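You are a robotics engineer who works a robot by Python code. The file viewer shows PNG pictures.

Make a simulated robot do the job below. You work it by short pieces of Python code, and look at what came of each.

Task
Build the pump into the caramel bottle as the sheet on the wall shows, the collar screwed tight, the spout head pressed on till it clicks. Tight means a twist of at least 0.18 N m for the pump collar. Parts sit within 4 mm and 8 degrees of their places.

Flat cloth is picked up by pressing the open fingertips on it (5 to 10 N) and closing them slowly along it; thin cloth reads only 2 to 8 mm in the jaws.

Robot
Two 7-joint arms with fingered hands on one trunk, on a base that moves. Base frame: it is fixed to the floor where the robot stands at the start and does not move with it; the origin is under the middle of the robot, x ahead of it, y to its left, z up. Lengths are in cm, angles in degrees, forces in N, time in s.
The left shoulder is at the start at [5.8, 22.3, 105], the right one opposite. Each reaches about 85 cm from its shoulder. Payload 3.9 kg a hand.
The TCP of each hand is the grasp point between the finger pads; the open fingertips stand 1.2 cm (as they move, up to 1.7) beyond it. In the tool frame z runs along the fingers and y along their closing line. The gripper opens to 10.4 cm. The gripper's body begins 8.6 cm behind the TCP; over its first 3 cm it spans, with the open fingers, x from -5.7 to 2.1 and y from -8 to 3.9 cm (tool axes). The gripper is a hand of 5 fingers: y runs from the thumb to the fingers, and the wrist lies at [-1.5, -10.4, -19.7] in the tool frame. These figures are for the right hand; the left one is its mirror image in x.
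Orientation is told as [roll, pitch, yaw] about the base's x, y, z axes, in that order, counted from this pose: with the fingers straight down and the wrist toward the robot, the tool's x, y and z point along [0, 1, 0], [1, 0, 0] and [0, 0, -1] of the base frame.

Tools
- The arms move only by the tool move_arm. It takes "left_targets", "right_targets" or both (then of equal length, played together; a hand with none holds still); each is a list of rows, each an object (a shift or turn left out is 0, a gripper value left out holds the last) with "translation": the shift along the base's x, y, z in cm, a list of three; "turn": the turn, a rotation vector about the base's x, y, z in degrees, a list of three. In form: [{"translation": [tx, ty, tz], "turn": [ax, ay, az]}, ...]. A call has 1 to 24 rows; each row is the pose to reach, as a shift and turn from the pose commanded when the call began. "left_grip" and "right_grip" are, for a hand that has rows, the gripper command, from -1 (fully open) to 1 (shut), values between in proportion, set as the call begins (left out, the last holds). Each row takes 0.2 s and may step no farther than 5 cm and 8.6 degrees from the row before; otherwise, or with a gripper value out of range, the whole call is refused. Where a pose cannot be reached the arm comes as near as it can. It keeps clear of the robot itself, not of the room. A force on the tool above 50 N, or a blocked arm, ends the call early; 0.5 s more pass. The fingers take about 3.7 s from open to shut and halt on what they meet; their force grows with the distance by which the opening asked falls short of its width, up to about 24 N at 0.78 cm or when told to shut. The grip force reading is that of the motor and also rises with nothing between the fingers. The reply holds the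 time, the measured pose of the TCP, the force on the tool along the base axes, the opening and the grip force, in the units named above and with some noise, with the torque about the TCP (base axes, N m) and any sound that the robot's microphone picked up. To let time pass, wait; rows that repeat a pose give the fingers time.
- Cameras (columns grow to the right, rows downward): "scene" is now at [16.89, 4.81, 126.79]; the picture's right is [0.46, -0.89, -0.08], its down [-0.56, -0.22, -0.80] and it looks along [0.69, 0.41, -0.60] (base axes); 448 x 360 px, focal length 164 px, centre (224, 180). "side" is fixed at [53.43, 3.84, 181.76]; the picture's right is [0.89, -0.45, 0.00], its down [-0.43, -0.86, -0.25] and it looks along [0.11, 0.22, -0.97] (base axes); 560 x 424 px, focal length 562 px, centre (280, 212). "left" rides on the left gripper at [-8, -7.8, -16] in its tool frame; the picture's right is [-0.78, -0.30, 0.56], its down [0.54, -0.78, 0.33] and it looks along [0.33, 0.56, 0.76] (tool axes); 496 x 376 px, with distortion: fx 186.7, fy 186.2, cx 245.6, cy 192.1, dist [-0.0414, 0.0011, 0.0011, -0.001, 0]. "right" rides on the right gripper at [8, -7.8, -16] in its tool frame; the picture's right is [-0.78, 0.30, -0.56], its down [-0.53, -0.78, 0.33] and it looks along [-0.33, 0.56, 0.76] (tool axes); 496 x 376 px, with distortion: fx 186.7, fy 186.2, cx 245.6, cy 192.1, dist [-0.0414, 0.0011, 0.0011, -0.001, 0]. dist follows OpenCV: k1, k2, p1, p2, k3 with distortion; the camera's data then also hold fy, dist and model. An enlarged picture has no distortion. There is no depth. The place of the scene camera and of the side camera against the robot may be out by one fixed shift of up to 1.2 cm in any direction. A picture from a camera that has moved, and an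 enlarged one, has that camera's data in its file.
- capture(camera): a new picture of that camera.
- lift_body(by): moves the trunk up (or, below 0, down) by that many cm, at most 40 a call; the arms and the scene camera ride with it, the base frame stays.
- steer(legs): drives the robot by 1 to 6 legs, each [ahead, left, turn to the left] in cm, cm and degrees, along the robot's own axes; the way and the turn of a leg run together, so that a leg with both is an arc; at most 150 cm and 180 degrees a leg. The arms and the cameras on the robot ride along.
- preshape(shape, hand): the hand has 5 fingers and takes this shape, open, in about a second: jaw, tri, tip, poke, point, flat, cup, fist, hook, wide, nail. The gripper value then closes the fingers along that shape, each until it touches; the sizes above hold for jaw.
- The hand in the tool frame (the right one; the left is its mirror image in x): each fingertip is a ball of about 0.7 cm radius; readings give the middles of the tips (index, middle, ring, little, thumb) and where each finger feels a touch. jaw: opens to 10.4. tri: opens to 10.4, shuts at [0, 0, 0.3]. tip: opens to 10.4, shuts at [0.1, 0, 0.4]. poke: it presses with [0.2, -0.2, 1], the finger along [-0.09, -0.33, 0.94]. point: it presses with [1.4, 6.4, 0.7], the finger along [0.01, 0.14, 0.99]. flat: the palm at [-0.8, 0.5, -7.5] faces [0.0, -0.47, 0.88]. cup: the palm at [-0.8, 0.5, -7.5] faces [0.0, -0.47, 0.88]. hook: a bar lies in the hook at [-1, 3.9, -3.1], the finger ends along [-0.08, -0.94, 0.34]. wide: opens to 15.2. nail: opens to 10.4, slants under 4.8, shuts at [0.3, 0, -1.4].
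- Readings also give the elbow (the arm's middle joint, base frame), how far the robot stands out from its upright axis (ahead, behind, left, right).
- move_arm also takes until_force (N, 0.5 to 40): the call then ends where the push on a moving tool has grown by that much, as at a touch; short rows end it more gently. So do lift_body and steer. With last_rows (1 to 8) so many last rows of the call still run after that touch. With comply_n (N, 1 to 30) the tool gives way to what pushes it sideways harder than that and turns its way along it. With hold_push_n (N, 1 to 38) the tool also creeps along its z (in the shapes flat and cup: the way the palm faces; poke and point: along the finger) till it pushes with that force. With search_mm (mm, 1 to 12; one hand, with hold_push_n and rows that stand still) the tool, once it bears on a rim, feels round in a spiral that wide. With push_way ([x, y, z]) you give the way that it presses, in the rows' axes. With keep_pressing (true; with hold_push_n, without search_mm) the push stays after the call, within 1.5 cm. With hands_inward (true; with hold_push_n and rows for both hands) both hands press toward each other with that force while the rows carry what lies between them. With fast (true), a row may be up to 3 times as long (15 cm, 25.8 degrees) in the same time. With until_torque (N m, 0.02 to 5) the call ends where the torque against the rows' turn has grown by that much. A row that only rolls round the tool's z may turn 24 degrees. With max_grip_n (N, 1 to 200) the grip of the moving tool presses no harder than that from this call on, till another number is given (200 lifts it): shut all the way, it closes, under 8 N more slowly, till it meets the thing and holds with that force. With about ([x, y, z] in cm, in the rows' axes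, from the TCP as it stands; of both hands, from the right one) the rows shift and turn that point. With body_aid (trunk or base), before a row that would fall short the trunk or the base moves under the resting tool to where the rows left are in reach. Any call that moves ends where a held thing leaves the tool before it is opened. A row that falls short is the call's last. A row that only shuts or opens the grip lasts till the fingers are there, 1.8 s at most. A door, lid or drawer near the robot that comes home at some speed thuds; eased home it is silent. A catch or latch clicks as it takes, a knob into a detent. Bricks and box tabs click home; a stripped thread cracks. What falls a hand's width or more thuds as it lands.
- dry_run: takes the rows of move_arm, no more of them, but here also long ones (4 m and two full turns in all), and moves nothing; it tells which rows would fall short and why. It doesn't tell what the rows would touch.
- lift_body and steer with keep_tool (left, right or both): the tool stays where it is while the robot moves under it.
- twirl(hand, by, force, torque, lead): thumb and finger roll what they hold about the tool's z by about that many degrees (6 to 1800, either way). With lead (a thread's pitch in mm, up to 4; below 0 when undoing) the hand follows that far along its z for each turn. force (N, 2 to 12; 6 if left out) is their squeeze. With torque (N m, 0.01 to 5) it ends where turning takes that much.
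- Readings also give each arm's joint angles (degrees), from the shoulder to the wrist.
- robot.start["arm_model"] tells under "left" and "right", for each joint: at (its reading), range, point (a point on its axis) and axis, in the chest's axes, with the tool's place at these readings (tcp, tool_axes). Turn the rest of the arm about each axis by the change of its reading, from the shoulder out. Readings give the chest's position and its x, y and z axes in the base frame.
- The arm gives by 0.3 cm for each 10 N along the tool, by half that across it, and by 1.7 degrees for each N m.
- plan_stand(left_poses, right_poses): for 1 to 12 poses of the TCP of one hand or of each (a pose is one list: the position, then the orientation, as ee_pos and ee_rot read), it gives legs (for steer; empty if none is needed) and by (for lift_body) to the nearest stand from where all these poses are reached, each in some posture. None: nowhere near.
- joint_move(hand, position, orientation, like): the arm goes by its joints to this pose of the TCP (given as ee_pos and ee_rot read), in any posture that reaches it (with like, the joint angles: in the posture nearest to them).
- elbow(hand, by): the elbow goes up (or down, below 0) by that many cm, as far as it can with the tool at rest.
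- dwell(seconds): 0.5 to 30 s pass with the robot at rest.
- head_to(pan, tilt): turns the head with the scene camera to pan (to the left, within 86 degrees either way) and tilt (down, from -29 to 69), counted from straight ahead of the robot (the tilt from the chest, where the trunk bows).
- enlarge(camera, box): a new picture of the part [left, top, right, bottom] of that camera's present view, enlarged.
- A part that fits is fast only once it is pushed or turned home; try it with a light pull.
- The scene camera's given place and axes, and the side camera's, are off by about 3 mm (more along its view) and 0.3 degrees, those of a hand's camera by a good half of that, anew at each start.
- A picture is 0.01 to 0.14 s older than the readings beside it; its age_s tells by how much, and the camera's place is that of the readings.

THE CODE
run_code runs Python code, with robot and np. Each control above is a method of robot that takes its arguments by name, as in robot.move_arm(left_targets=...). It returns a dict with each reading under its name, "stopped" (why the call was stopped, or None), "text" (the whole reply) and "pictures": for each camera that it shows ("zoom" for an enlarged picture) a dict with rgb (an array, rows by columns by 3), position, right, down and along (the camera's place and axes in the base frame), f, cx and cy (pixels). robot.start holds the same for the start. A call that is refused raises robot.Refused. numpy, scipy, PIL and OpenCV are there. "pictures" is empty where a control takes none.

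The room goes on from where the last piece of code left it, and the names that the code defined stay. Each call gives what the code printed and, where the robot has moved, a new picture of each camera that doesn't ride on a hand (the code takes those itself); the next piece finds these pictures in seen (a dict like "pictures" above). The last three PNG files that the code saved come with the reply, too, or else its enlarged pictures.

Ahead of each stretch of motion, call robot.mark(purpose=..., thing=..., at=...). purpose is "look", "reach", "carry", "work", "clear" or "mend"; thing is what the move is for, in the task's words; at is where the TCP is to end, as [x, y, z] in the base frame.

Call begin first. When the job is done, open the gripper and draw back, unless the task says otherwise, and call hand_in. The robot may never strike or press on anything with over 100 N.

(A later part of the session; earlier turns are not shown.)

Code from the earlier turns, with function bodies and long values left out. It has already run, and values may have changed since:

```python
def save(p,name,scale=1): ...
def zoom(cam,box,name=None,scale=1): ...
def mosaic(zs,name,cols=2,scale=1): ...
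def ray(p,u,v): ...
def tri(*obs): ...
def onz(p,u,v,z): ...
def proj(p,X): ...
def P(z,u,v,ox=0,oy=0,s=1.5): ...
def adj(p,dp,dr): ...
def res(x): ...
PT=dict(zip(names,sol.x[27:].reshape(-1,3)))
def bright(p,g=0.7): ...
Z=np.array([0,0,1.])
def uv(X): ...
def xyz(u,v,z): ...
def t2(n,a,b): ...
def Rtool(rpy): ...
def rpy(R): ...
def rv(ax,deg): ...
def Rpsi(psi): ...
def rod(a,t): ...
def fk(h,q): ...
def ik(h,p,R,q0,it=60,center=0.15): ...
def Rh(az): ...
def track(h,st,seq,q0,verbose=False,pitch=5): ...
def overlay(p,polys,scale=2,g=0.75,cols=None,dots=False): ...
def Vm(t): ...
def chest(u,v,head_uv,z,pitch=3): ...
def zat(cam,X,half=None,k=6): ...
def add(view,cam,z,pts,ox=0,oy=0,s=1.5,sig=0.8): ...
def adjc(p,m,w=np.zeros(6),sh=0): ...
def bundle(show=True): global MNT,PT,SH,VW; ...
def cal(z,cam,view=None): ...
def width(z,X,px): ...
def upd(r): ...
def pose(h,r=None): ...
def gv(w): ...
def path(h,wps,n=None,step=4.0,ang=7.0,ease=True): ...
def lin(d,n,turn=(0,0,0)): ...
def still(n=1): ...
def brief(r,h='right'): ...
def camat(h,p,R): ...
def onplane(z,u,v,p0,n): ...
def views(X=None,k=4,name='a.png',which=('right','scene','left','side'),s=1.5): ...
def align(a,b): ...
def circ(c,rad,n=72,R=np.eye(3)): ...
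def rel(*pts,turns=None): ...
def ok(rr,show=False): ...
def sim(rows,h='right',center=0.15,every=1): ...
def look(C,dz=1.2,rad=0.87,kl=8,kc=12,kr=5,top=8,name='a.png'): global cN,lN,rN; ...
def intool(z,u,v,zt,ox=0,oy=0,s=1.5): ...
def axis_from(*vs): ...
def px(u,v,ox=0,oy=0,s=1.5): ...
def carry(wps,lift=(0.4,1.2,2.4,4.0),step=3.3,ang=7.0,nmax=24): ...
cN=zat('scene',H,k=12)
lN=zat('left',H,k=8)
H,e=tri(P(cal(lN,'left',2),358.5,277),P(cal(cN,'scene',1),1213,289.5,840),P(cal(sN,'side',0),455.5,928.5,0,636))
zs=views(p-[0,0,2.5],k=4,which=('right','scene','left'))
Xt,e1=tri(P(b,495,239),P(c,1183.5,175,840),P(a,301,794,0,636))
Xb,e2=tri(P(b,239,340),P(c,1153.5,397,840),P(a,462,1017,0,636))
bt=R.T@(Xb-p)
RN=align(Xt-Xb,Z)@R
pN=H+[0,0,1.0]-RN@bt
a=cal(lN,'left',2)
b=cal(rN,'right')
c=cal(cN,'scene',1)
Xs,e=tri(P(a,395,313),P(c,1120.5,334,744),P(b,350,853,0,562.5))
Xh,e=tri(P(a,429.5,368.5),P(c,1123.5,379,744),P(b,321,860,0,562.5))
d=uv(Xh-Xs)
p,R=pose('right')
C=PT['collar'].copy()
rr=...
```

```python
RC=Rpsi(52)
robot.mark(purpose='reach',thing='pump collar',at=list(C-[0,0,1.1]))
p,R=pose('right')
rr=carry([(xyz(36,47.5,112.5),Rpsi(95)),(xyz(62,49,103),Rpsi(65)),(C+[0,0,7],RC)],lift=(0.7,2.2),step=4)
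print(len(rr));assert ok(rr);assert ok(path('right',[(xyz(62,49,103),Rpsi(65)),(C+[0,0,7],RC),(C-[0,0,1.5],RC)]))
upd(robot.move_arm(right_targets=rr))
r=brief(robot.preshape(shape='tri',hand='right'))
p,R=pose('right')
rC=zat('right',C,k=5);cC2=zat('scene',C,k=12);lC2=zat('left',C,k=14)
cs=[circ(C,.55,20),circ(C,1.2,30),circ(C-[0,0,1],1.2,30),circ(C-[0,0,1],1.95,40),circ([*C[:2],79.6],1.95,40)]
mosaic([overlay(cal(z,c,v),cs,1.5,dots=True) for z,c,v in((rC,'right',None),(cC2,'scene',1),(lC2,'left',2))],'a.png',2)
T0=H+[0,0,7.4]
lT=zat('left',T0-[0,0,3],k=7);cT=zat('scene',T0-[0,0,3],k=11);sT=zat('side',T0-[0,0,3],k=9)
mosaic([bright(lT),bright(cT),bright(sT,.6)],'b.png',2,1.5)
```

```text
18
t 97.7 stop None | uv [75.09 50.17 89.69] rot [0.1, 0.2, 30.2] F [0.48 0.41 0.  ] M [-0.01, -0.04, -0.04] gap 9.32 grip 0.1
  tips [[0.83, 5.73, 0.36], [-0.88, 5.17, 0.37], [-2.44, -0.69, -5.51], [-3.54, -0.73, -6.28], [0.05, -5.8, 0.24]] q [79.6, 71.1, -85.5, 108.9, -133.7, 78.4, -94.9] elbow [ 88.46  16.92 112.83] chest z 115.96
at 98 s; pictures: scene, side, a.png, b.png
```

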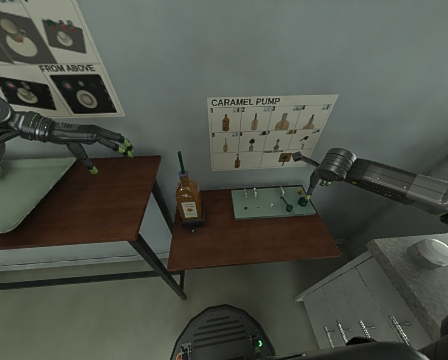

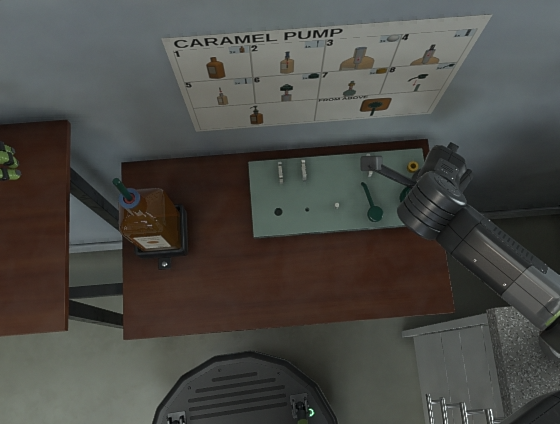

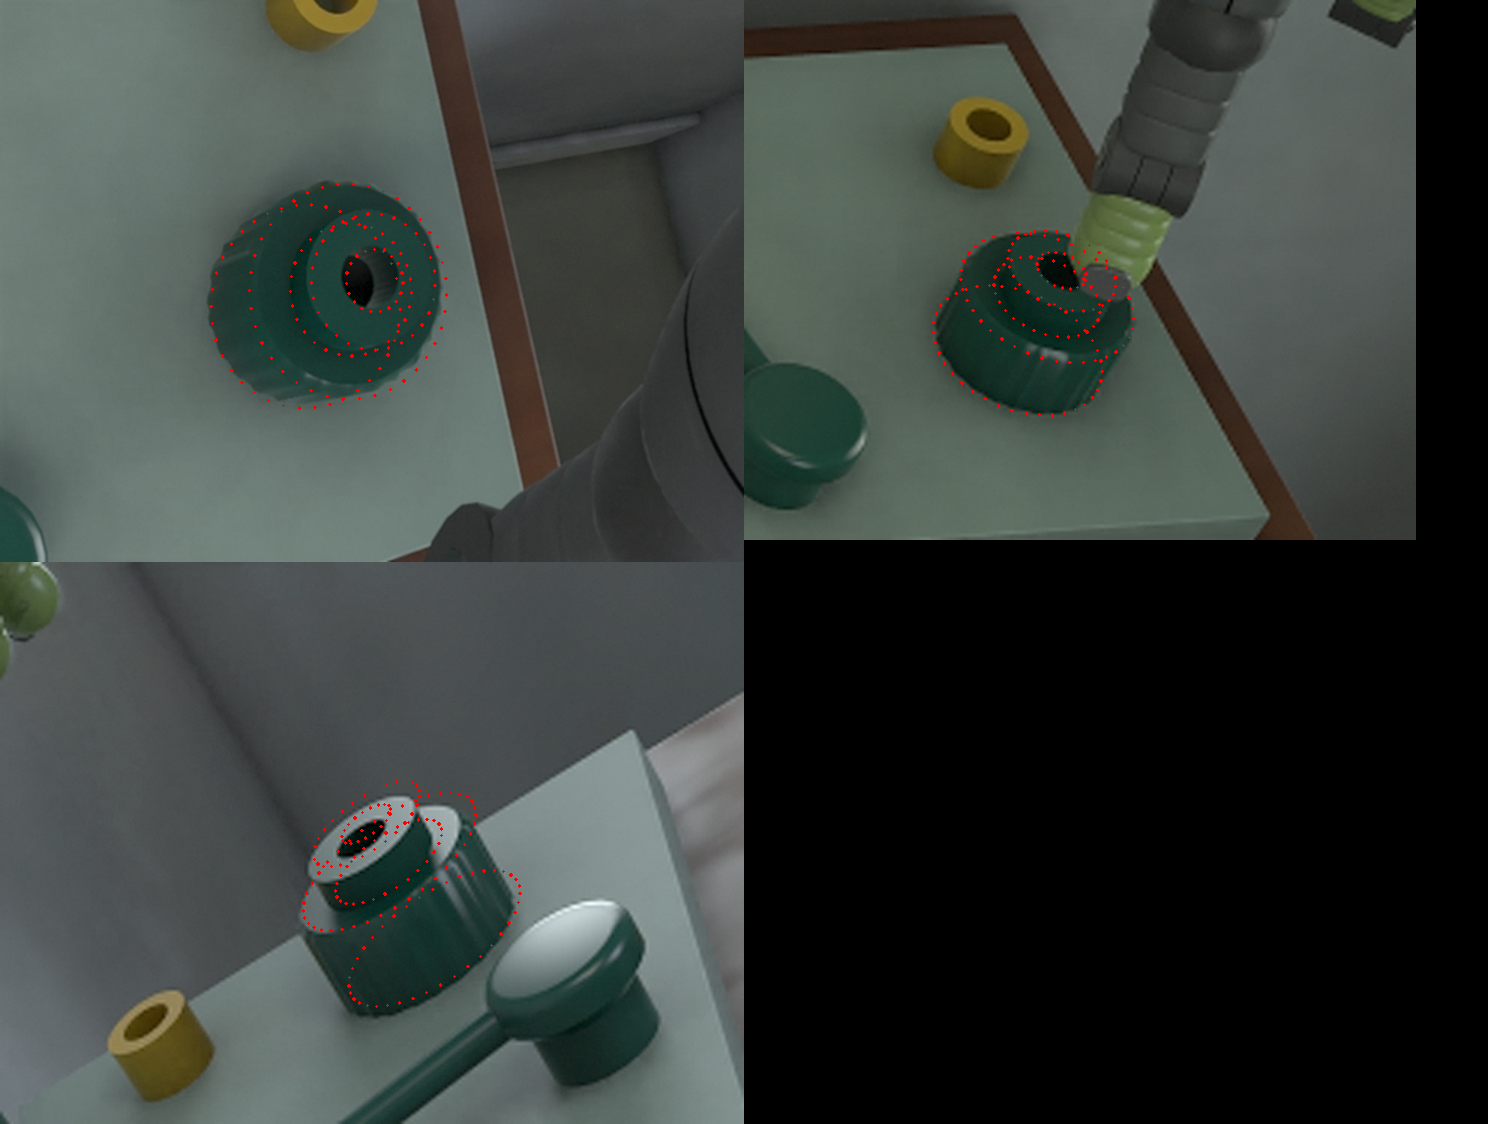

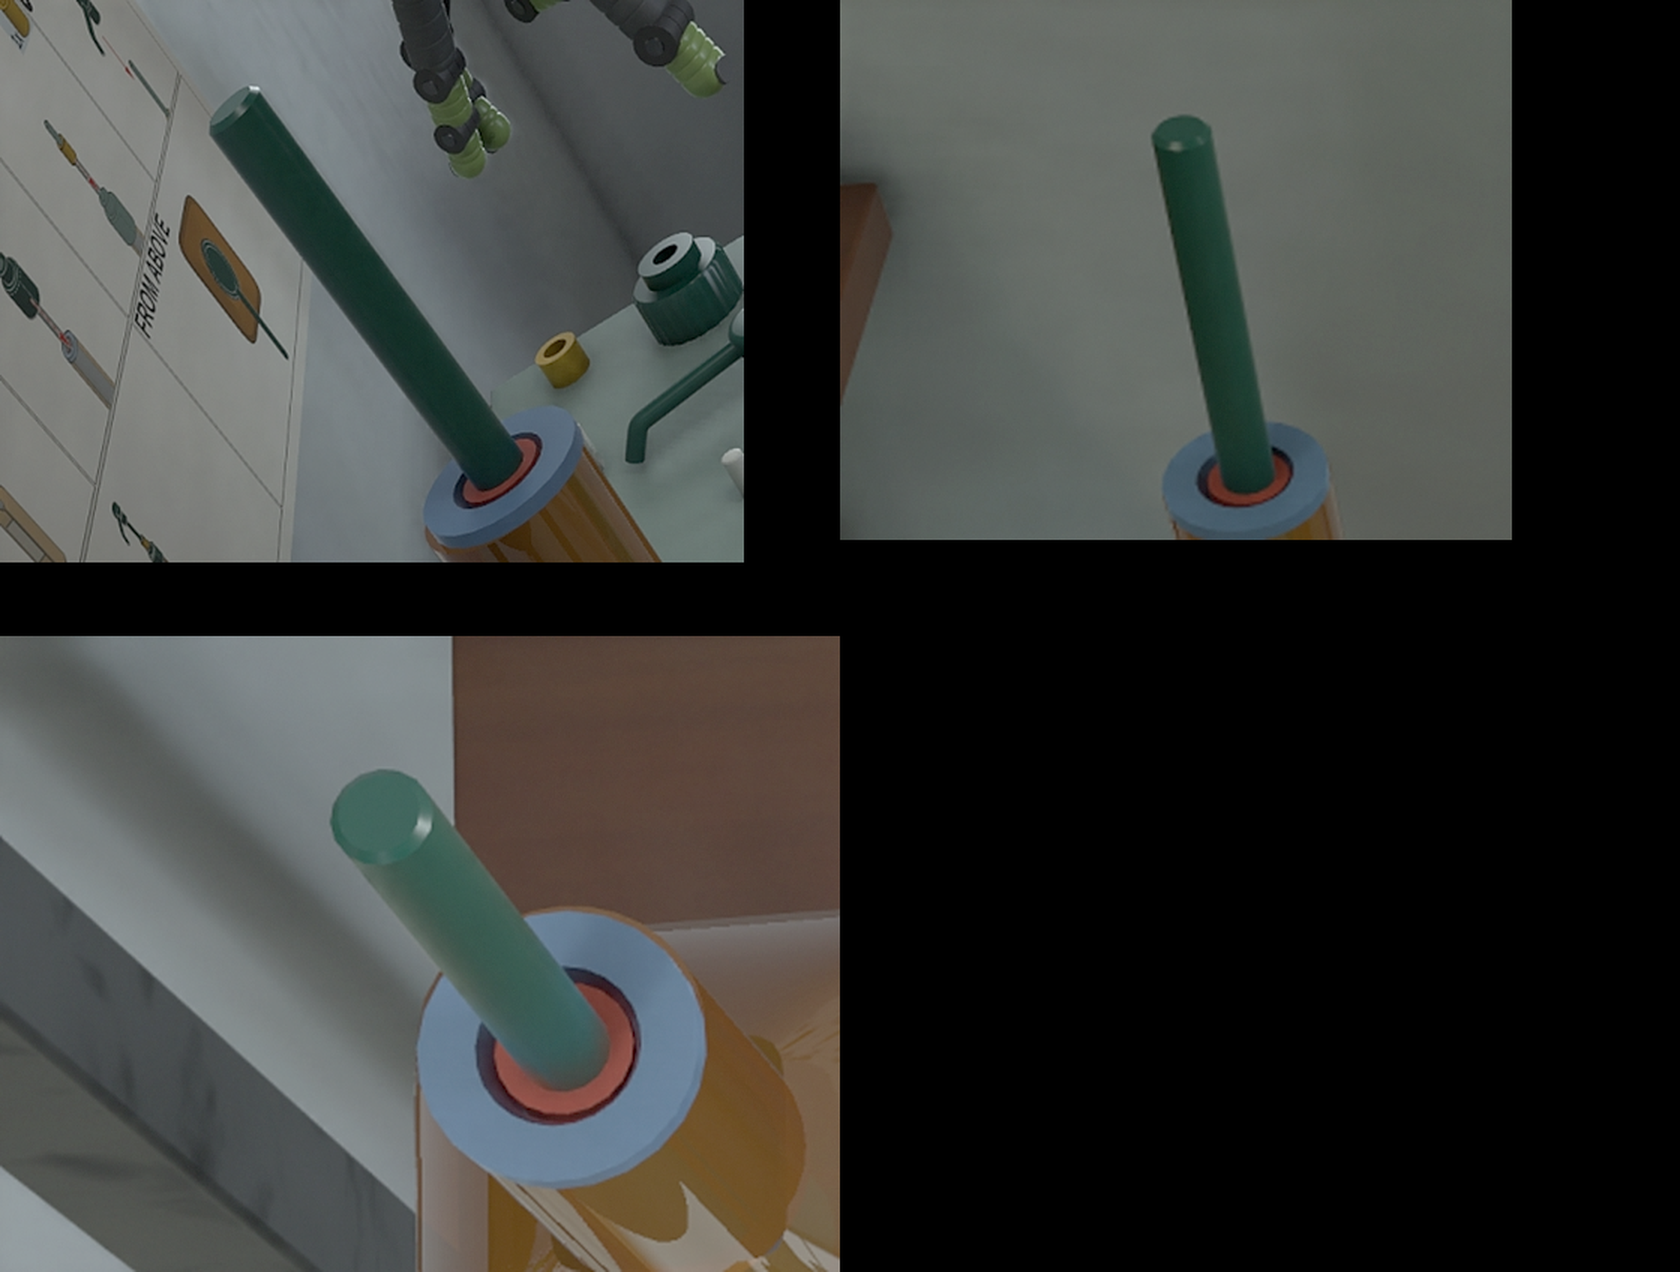

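```python
a=cal(lT,'left',2);c=cal(cT,'scene',1);s_=cal(sT,'side',0)
T0,e=tri(P(a,231,106),P(c,1182,130,840),P(s_,380,812,0,636));print('stem top',uv(T0),e)
H,e=tri(P(a,497.5,470),P(c,1246,476,840),P(s_,558,1046,0,636));print('bore',uv(H),e)
Cx=onz(*P(cal(rC,'right'),370.5,277),82.65);print(uv(Cx));C=(Cx+C)/2
pC=np.array([*C[:2],81.45])-RC[:,1]*0.05
rr=path('right',[(pC,RC)],n=10)
assert ok(rr)
r=brief(robot.move_arm(right_targets=rr,right_grip=gv(5.2)))
p,R=pose('right');zs=views(C,k=4,which=('right','scene','left'))
```

```text
stem top [ 28.2   47.43 111.29] [0.03 0.01 0.04]
bore [ 27.97  47.24 103.64] [0.04 0.   0.04]
[75.02 50.31 82.65]
t 101.0 stop None | uv [75.06 50.35 81.47] rot [-0.4, -0.1, 29.7] F [ 0.69 -0.37  0.1 ] M [0.0, -0.01, 0.02] gap 5.3 grip 0.1
  tips [[0.83, 3.24, 0.37], [-0.86, 3.37, 0.33], [-2.54, -0.65, -5.63], [-3.54, -0.73, -6.28], [-0.04, -3.34, 0.27]] q [70.8, 67.3, -89.0, 103.6, -142.2, 70.9, -87.8] elbow [ 87.49  18.38 110.05] chest z 115.96
  >> right joints allow a turn about the tool's z of: [290.0, -50.0]
at 101 s; pictures: scene, side, a.png
```

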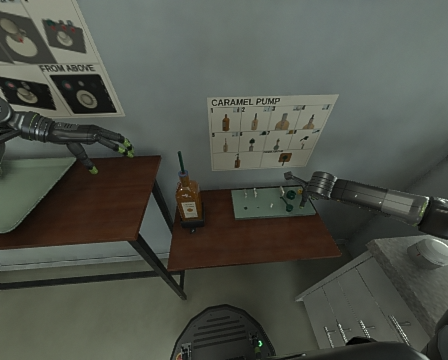

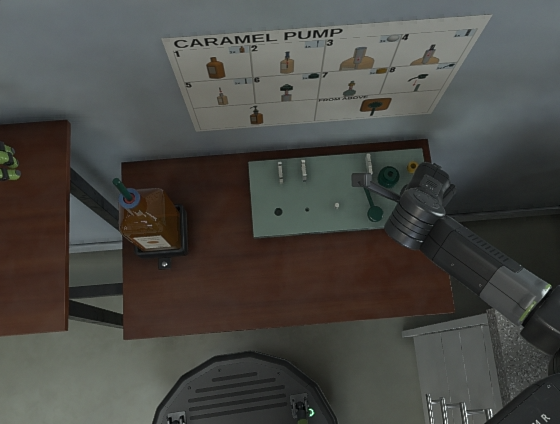

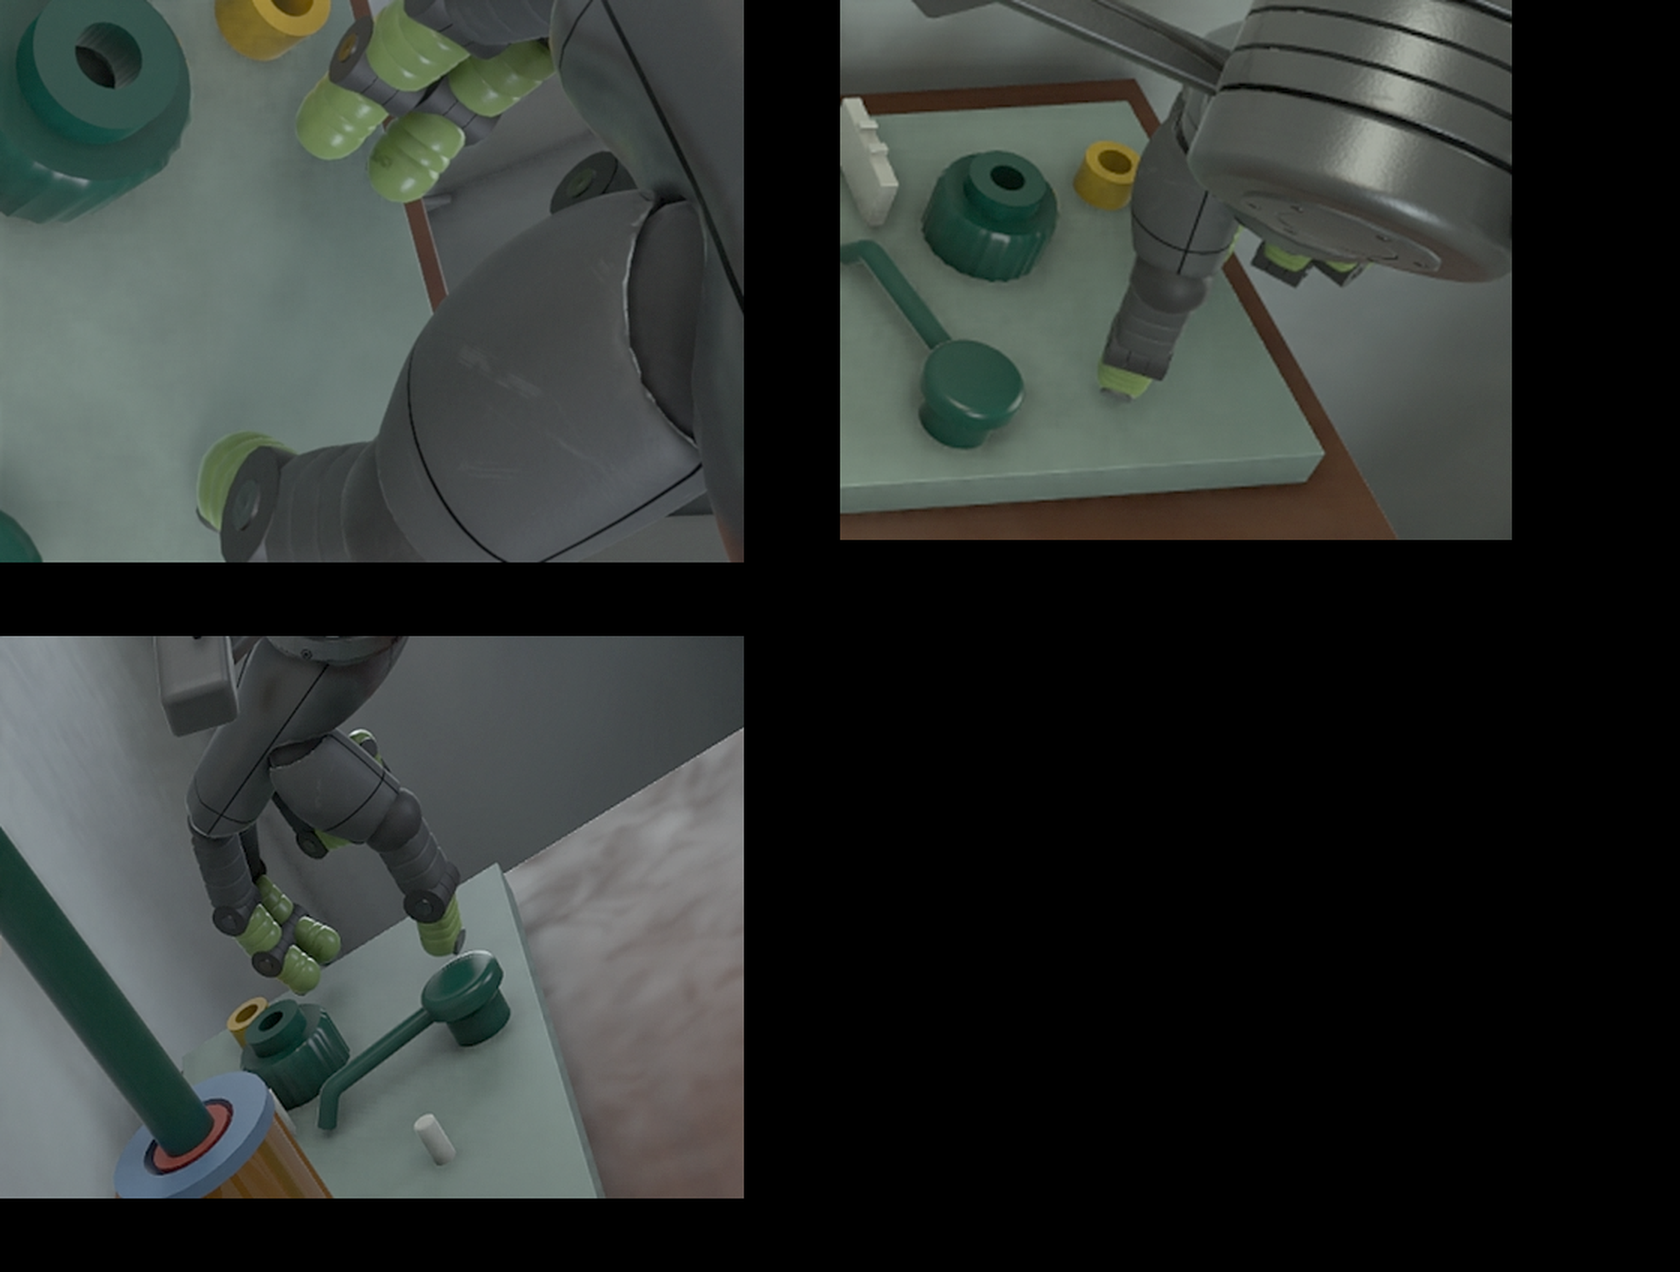

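```python
sX=zat('side',xyz(71,53,81),k=5)
b=cal(zs['right'],'right');c=cal(zs['scene'],'scene',1);a=cal(zs['left'],'left',2)
C,e=tri(P(b,108.5,54.5),P(c,1007.5,178,840),P(a,272,1019.5,0,636));print('collar',uv(C),e,uv(onz(*P(b,108.5,54.5),82.65)))
X,e=tri(P(c,1114,160,840),P(a,247,1013,0,636));print('ring',uv(X),e,uv(PT['ring']))
X,e=tri(P(c,974,378,840),P(a,459,979,0,636));print('head',uv(X),e,uv(PT['head']))
save(overlay(cal(sX,'side',0),[C,PT['ring'],PT['head']],2),'a.png')
```

```text
collar [71.48 54.56 82.41] [0.08 0.08 0.01] [71.27 54.46 82.65]
ring [76.55 56.43 80.72] [0.04 0.04] [76.3  56.11 81.08]
head [68.01 47.38 81.6 ] [0.01 0.01] [67.82 47.21 81.93]
at 101 s; pictures: a.png
```

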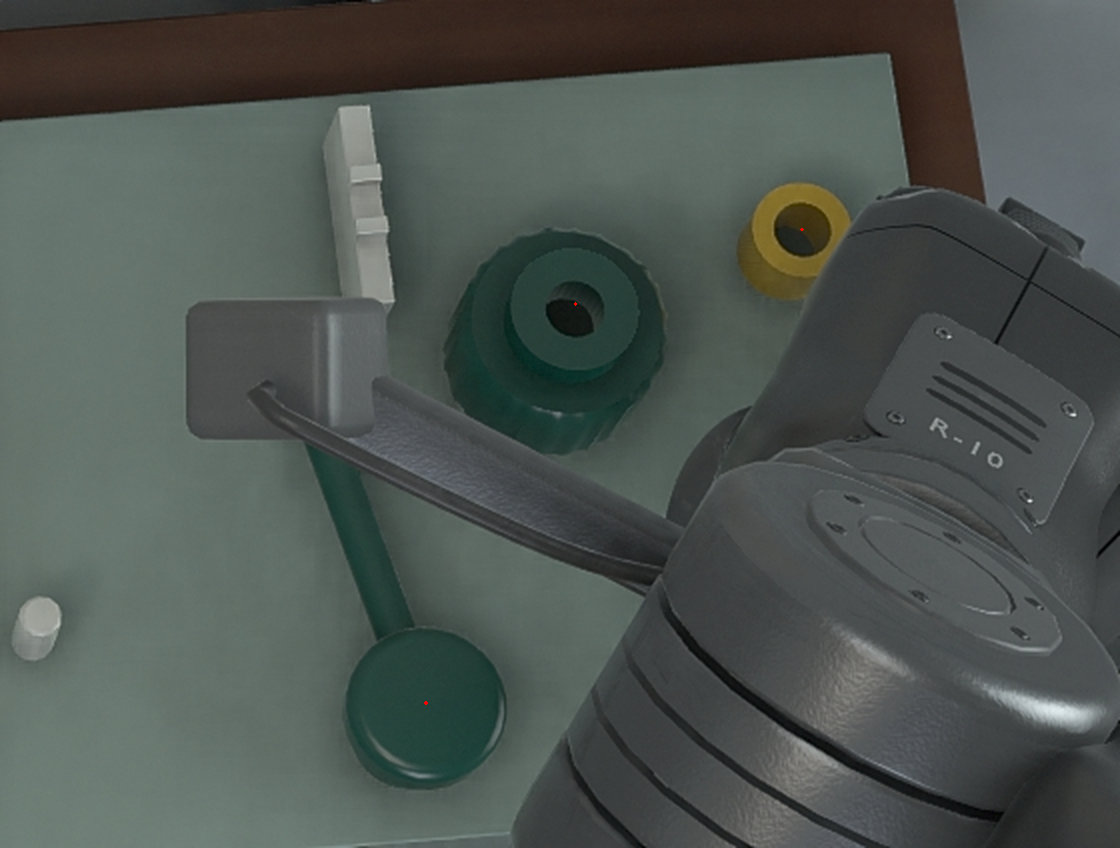

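```python
Cs=onz(*P(cal(sX,'side',0),575,309,0,0,2),82.65);print(uv(Cs))
C=(Cs+onz(*P(b,108.5,54.5),82.65))/2
RC=Rpsi(72);pC=np.array([*C[:2],81.45])-RC[:,1]*0.05
robot.mark(purpose='mend',thing='pump collar',at=list(pC))
rr=path('right',[(p+xyz(-.3,.3,3.2),Rpsi(55)),(pC+[0,0,3.6],RC)],step=1.8)
print(len(rr));assert ok(rr) and ok(path('right',[(pC+[0,0,3.6],RC),(pC,RC)]))
r=brief(robot.move_arm(right_targets=rr))
p,R=pose('right');zs=views(C,k=4,which=('right','scene'))
```

```text
[71.4  54.38 82.65]
7
t 102.8 stop None | uv [71.17 54.25 85.02] rot [0.2, 0.2, 50.3] F [ 0.52  0.32 -0.6 ] M [-0.02, 0.01, 0.04] gap 5.3 grip 0.0
  tips [[0.83, 3.24, 0.37], [-0.86, 3.37, 0.33], [-2.54, -0.65, -5.63], [-3.54, -0.73, -6.28], [-0.04, -3.34, 0.27]] q [76.9, 65.2, -89.3, 100.2, -134.5, 60.6, -109.7] elbow [ 86.88  20.18 111.57] chest z 116.12
  >> right joints allow a turn about the tool's z of: [160.0, -40.0]
at 103 s; pictures: scene, side, a.png
```

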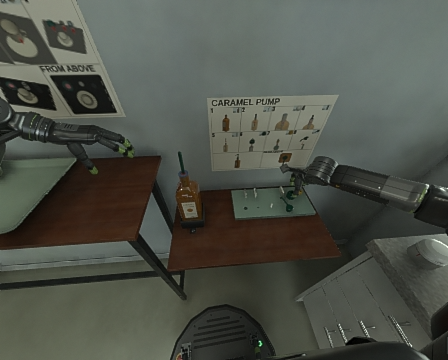

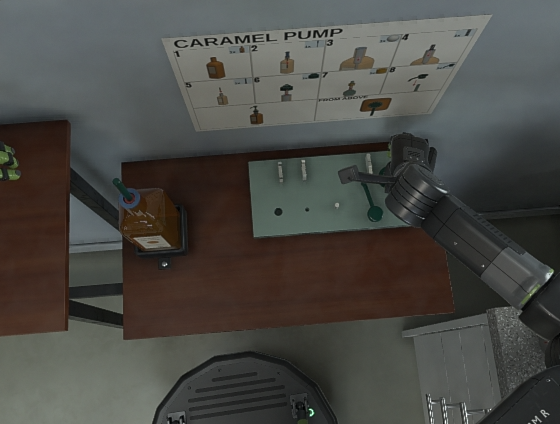

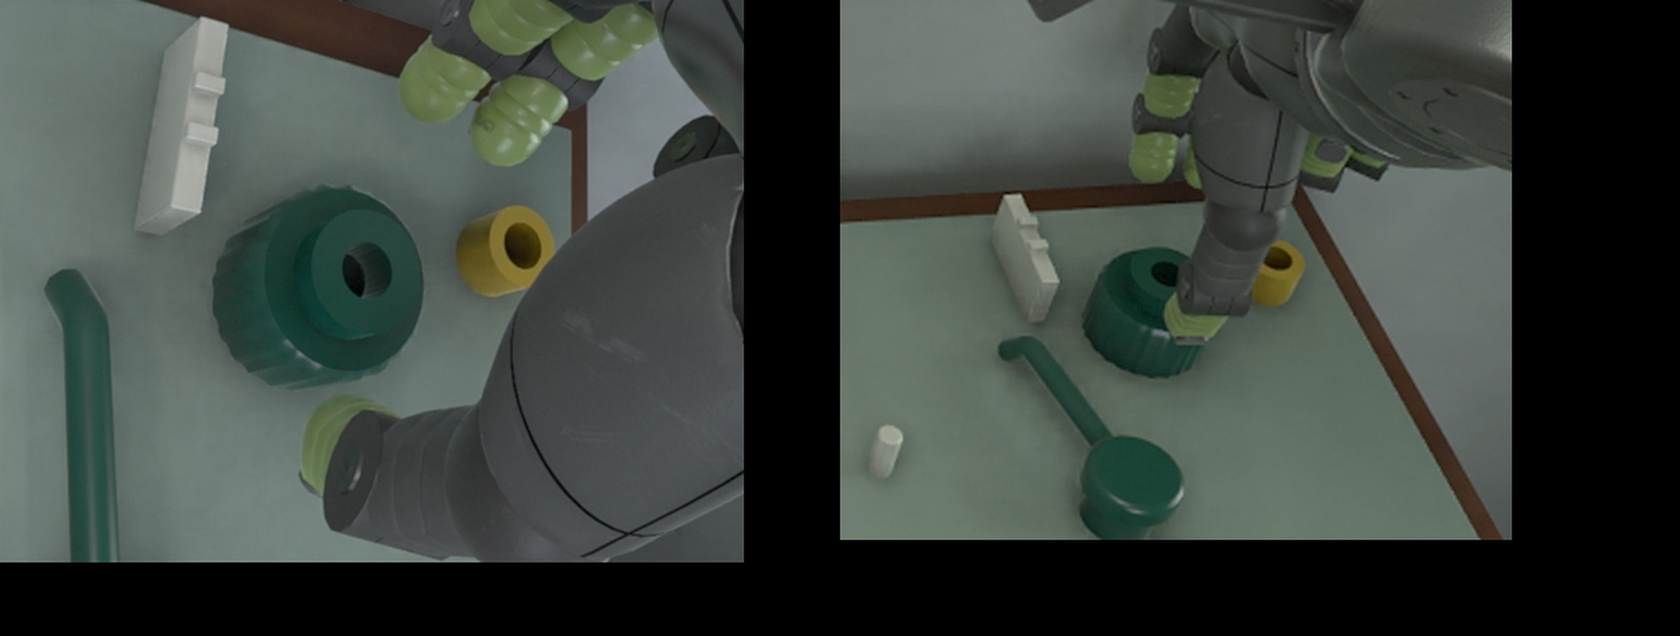

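```python
ct=intool(zs['right'],367,270,p[2]-82.65);print(ct,'index',intool(zs['right'],434,88,.37),'middle',intool(zs['right'],504,131,.33))
d=uv(R@np.array([ct[0],ct[1]-0.05,0]));assert np.abs(d).max()<0.5
rr=rel(*[(d[0],d[1],-z) for z in (0.6,1.3,2.0,2.7,3.2,3.55)])
r=brief(robot.move_arm(right_targets=rr,until_force=3))
p,R=pose('right');zs=views(C,k=4,which=('right','scene'))
```

```text
[0.06 0.32 2.37] index [0.99 3.33 0.37] middle [-0.72  3.38  0.33]
t 104.7 stop None | uv [71.4  54.55 81.43] rot [0.2, 0.2, 50.2] F [ 0.19 -0.46  1.3 ] M [0.01, 0.01, 0.03] gap 5.3 grip 0.1
  tips [[0.83, 3.24, 0.37], [-0.86, 3.37, 0.33], [-2.54, -0.65, -5.63], [-3.54, -0.73, -6.28], [-0.04, -3.34, 0.27]] q [73.1, 63.3, -90.3, 97.0, -138.0, 56.8, -107.2] elbow [ 86.11  20.34 110.3 ] chest z 116.12
  >> right joints allow a turn about the tool's z of: [140.0, -40.0]
at 105 s; pictures: scene, side, a.png
```

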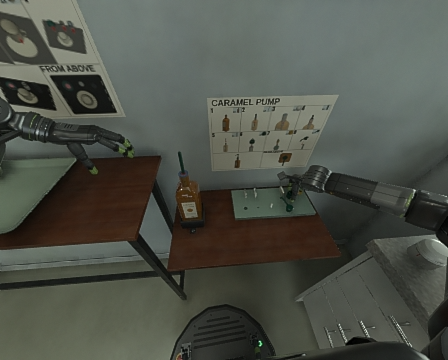

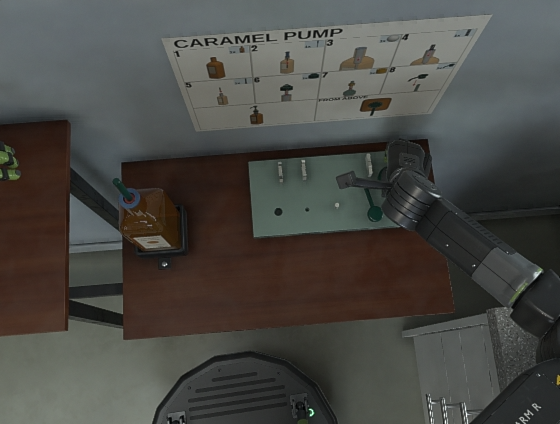

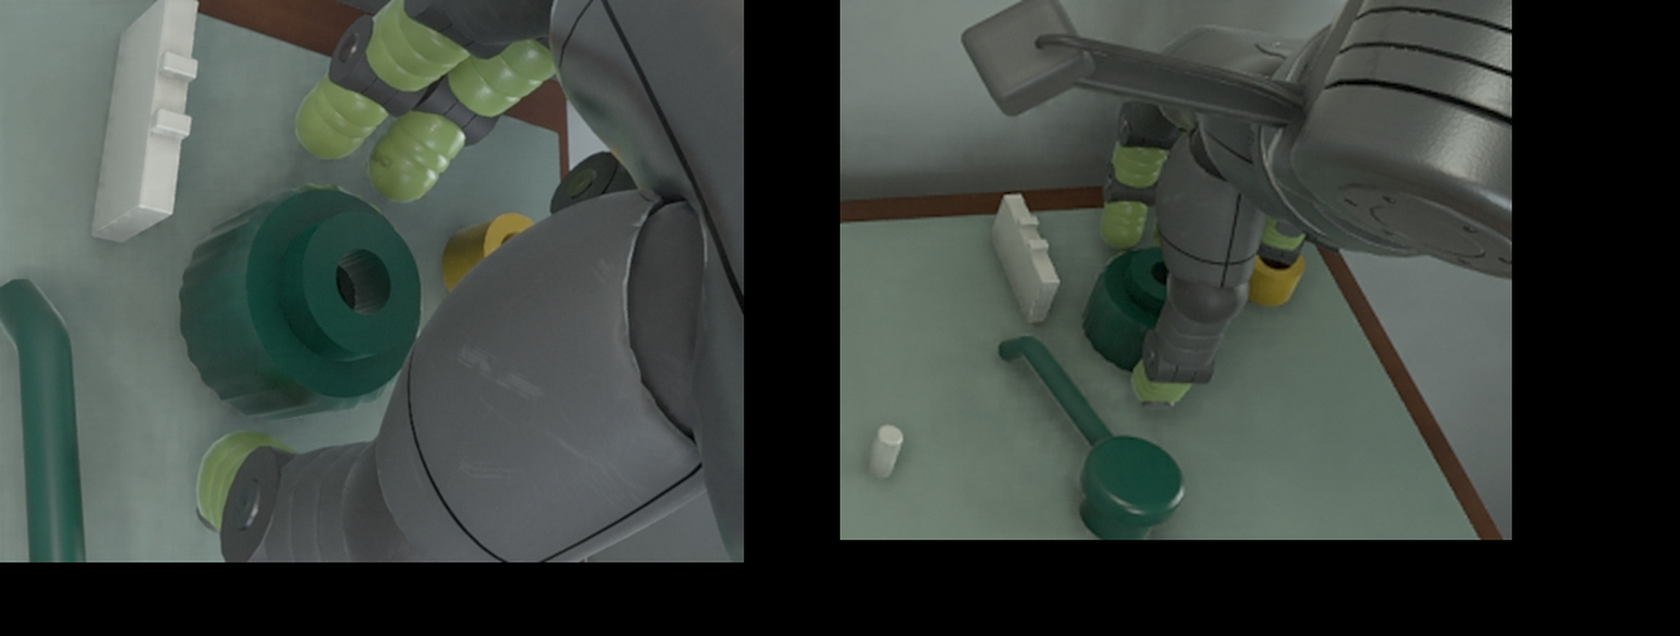

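```python
print(intool(zs['right'],362.5,282.5,p[2]-82.65))
r=brief(robot.move_arm(right_targets=still(1),right_grip=1,max_grip_n=14))
p,R=pose('right');zs=views(C,k=4,which=('right','left'))
RN=Rpsi(135)
for zz in (114.5,108,103.3):print(ok(path('right',[(xyz(60,50,105),Rpsi(90)),(np.array([*H[:2],116]),RN),(np.array([*H[:2],zz]),RN)],n=24)))
```

```text
[ 0.04 -0.18 -1.22]
t 106.5 stop None | uv [71.38 54.56 81.46] rot [0.2, 0.2, 50.2] F [0.63 0.58 0.4 ] M [0.02, 0.03, 0.03] gap 3.29 grip 13.4
  tips [[0.88, 2.07, 0.43], [-0.9, 2.22, 0.24], [-2.48, -0.66, -6.12], [-3.53, -0.63, -6.74], [0.03, -2.46, 0.32]] q [73.1, 63.3, -90.3, 97.0, -138.0, 56.8, -107.2] elbow [ 86.11  20.34 110.3 ] chest z 116.12
  >> right_mean force: [0.14, -0.06, 0.04]
  >> right_touch: [[0.7, 1.77, 0.39], [-0.79, 1.8, 0.27], -, -, [-0.07, -1.95, 0.22]]
  >> right joints allow a turn about the tool's z of: [140.0, -40.0]
True
True
True
at 106 s; pictures: scene, side, a.png
```

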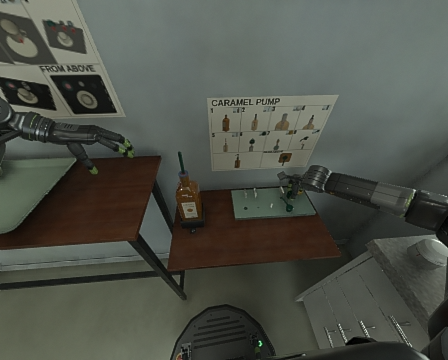

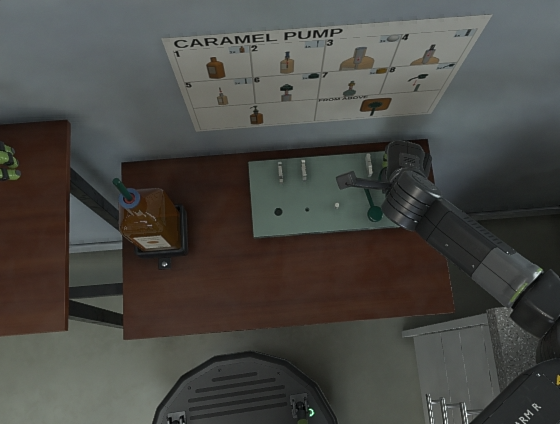

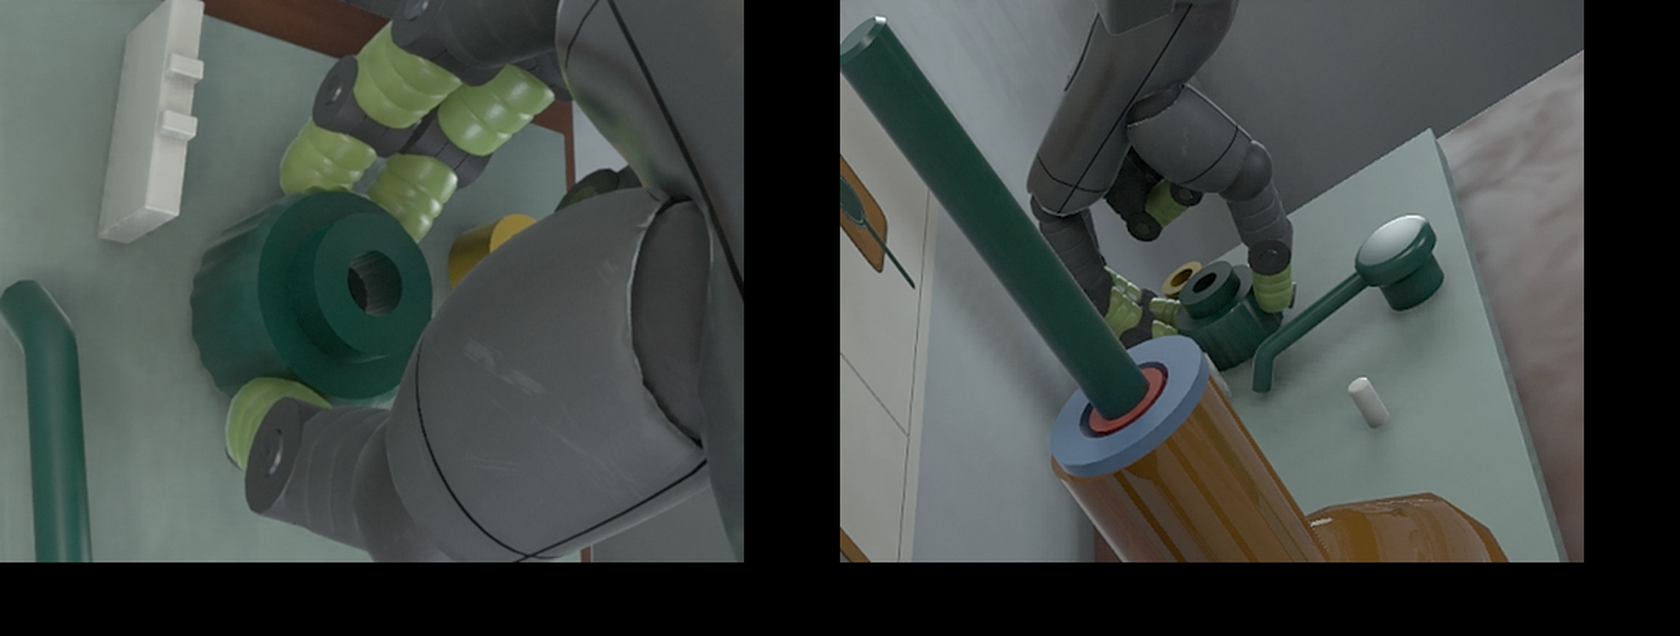

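```python
RN=Rpsi(140);cb_=np.array([-0.02,-0.08,1.85])
pN=T0+[0,0,0.9]-RN@cb_
robot.mark(purpose='carry',thing='pump collar',at=[*H[:2],104.3])
rr=carry([(xyz(67,52.5,93),Rpsi(78)),(xyz(52,49,109),Rpsi(103)),(xyz(36,47.6,115.5),Rpsi(130)),(pN,RN)],lift=(0.6,2.0,4.2),step=3.8)
print(len(rr));assert ok(rr) and ok(rr+[{'translation':list(np.array(rr[-1]['translation'])-[0,0,10.5]),'turn':rr[-1]['turn']}])
r=brief(robot.move_arm(right_targets=rr))
p,R=pose('right');look(T0,dz=1.5,rad=.4,kl=6,kc=9,kr=4,top=5)
```

```text
20
t 111.7 stop None | uv [ 28.21  47.38 114.02] rot [0.0, -0.3, 118.1] F [ 0.5   0.09 -0.5 ] M [-0.02, 0.0, 0.02] gap 3.24 grip 14.0
  tips [[0.79, 2.1, 0.37], [-0.8, 2.23, 0.26], [-2.49, -0.38, -6.53], [-3.67, -0.65, -7.12], [0.0, -2.45, 0.31]] q [105.1, 17.2, -73.1, 89.4, -95.8, 77.2, -151.7] elbow [ 64.79  34.56 122.97] chest z 115.96
  >> right_touch: [[0.67, 1.75, 0.39], [-0.69, 1.83, 0.28], -, -, [-0.07, -1.92, 0.25]]
  >> right joints allow a turn about the tool's z of: [120.0, -10.0]
at 112 s; pictures: scene, side, a.png
```

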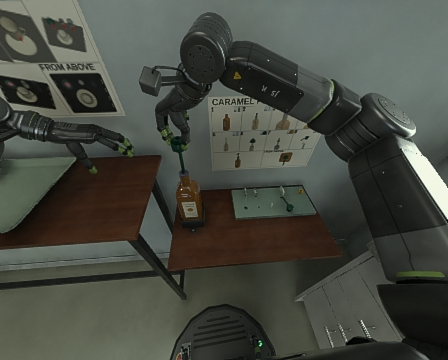

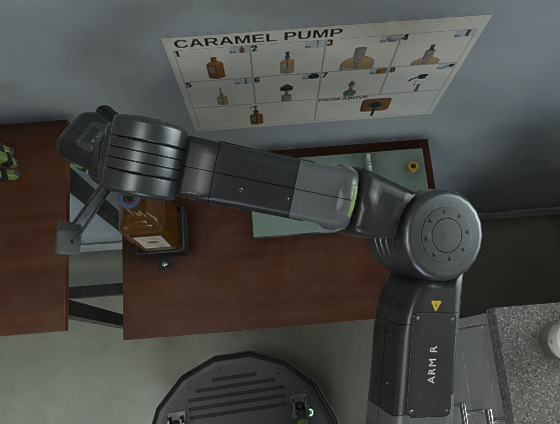

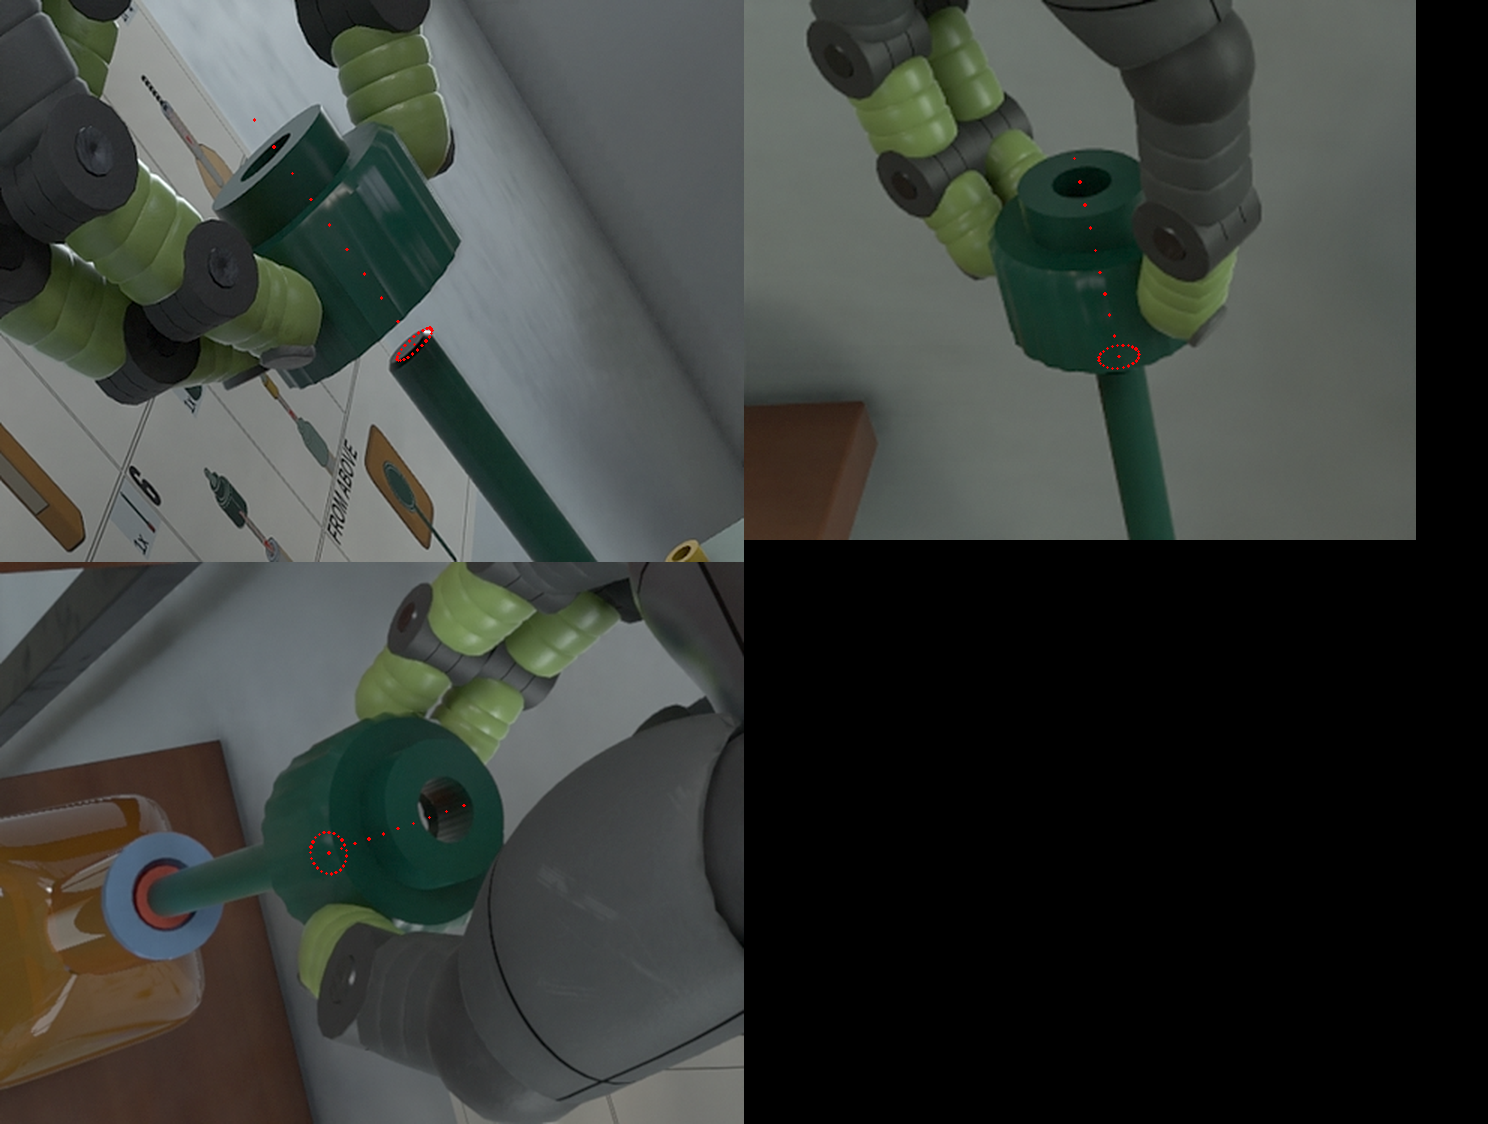

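```python
a=cal(lN,'left',2);b=cal(rN,'right');c=cal(cN,'scene',1)
Xt,e=tri(P(a,266,157),P(c,1081.5,182,744));print('hole top',uv(Xt),e,R.T@(Xt-p))
fs=axis_from((a,px(412,343),px(562,561)),(c,px(1121,380,744),px(1150,535,744)))
print('stem',uv(fs(111.3)),uv(fs(106)))
fc=axis_from((a,px(266,157),px(379.5,314.5)),(c,px(1081.5,182,744),px(1104,333,744)))
print('collar',uv(fc(Xt[2])),uv(fc(Xt[2]-1.3)),uv(fc(Xt[2]-3.05)))
def fitcyl(vs,x0):
    pass
cs=[circ(Xt,.55,20),circ(Xt,1.18,30),circ(Xt-[0,0,.95],1.92,40),circ(Xt-[0,0,3.05],1.95,40)]
mosaic([overlay(z,cs,2,0.6,dots=True) for z in(a,c,b)],'a.png',2)
```

```text
hole top [ 28.19  47.61 115.23] [0.04 0.04] [-0.17  0.17 -1.21]
stem [ 28.16  47.44 111.3 ] [ 27.99  47.48 106.  ]
collar [ 28.19  47.63 115.23] [ 28.11  47.61 113.93] [ 28.01  47.57 112.18]
at 112 s; pictures: a.png
```

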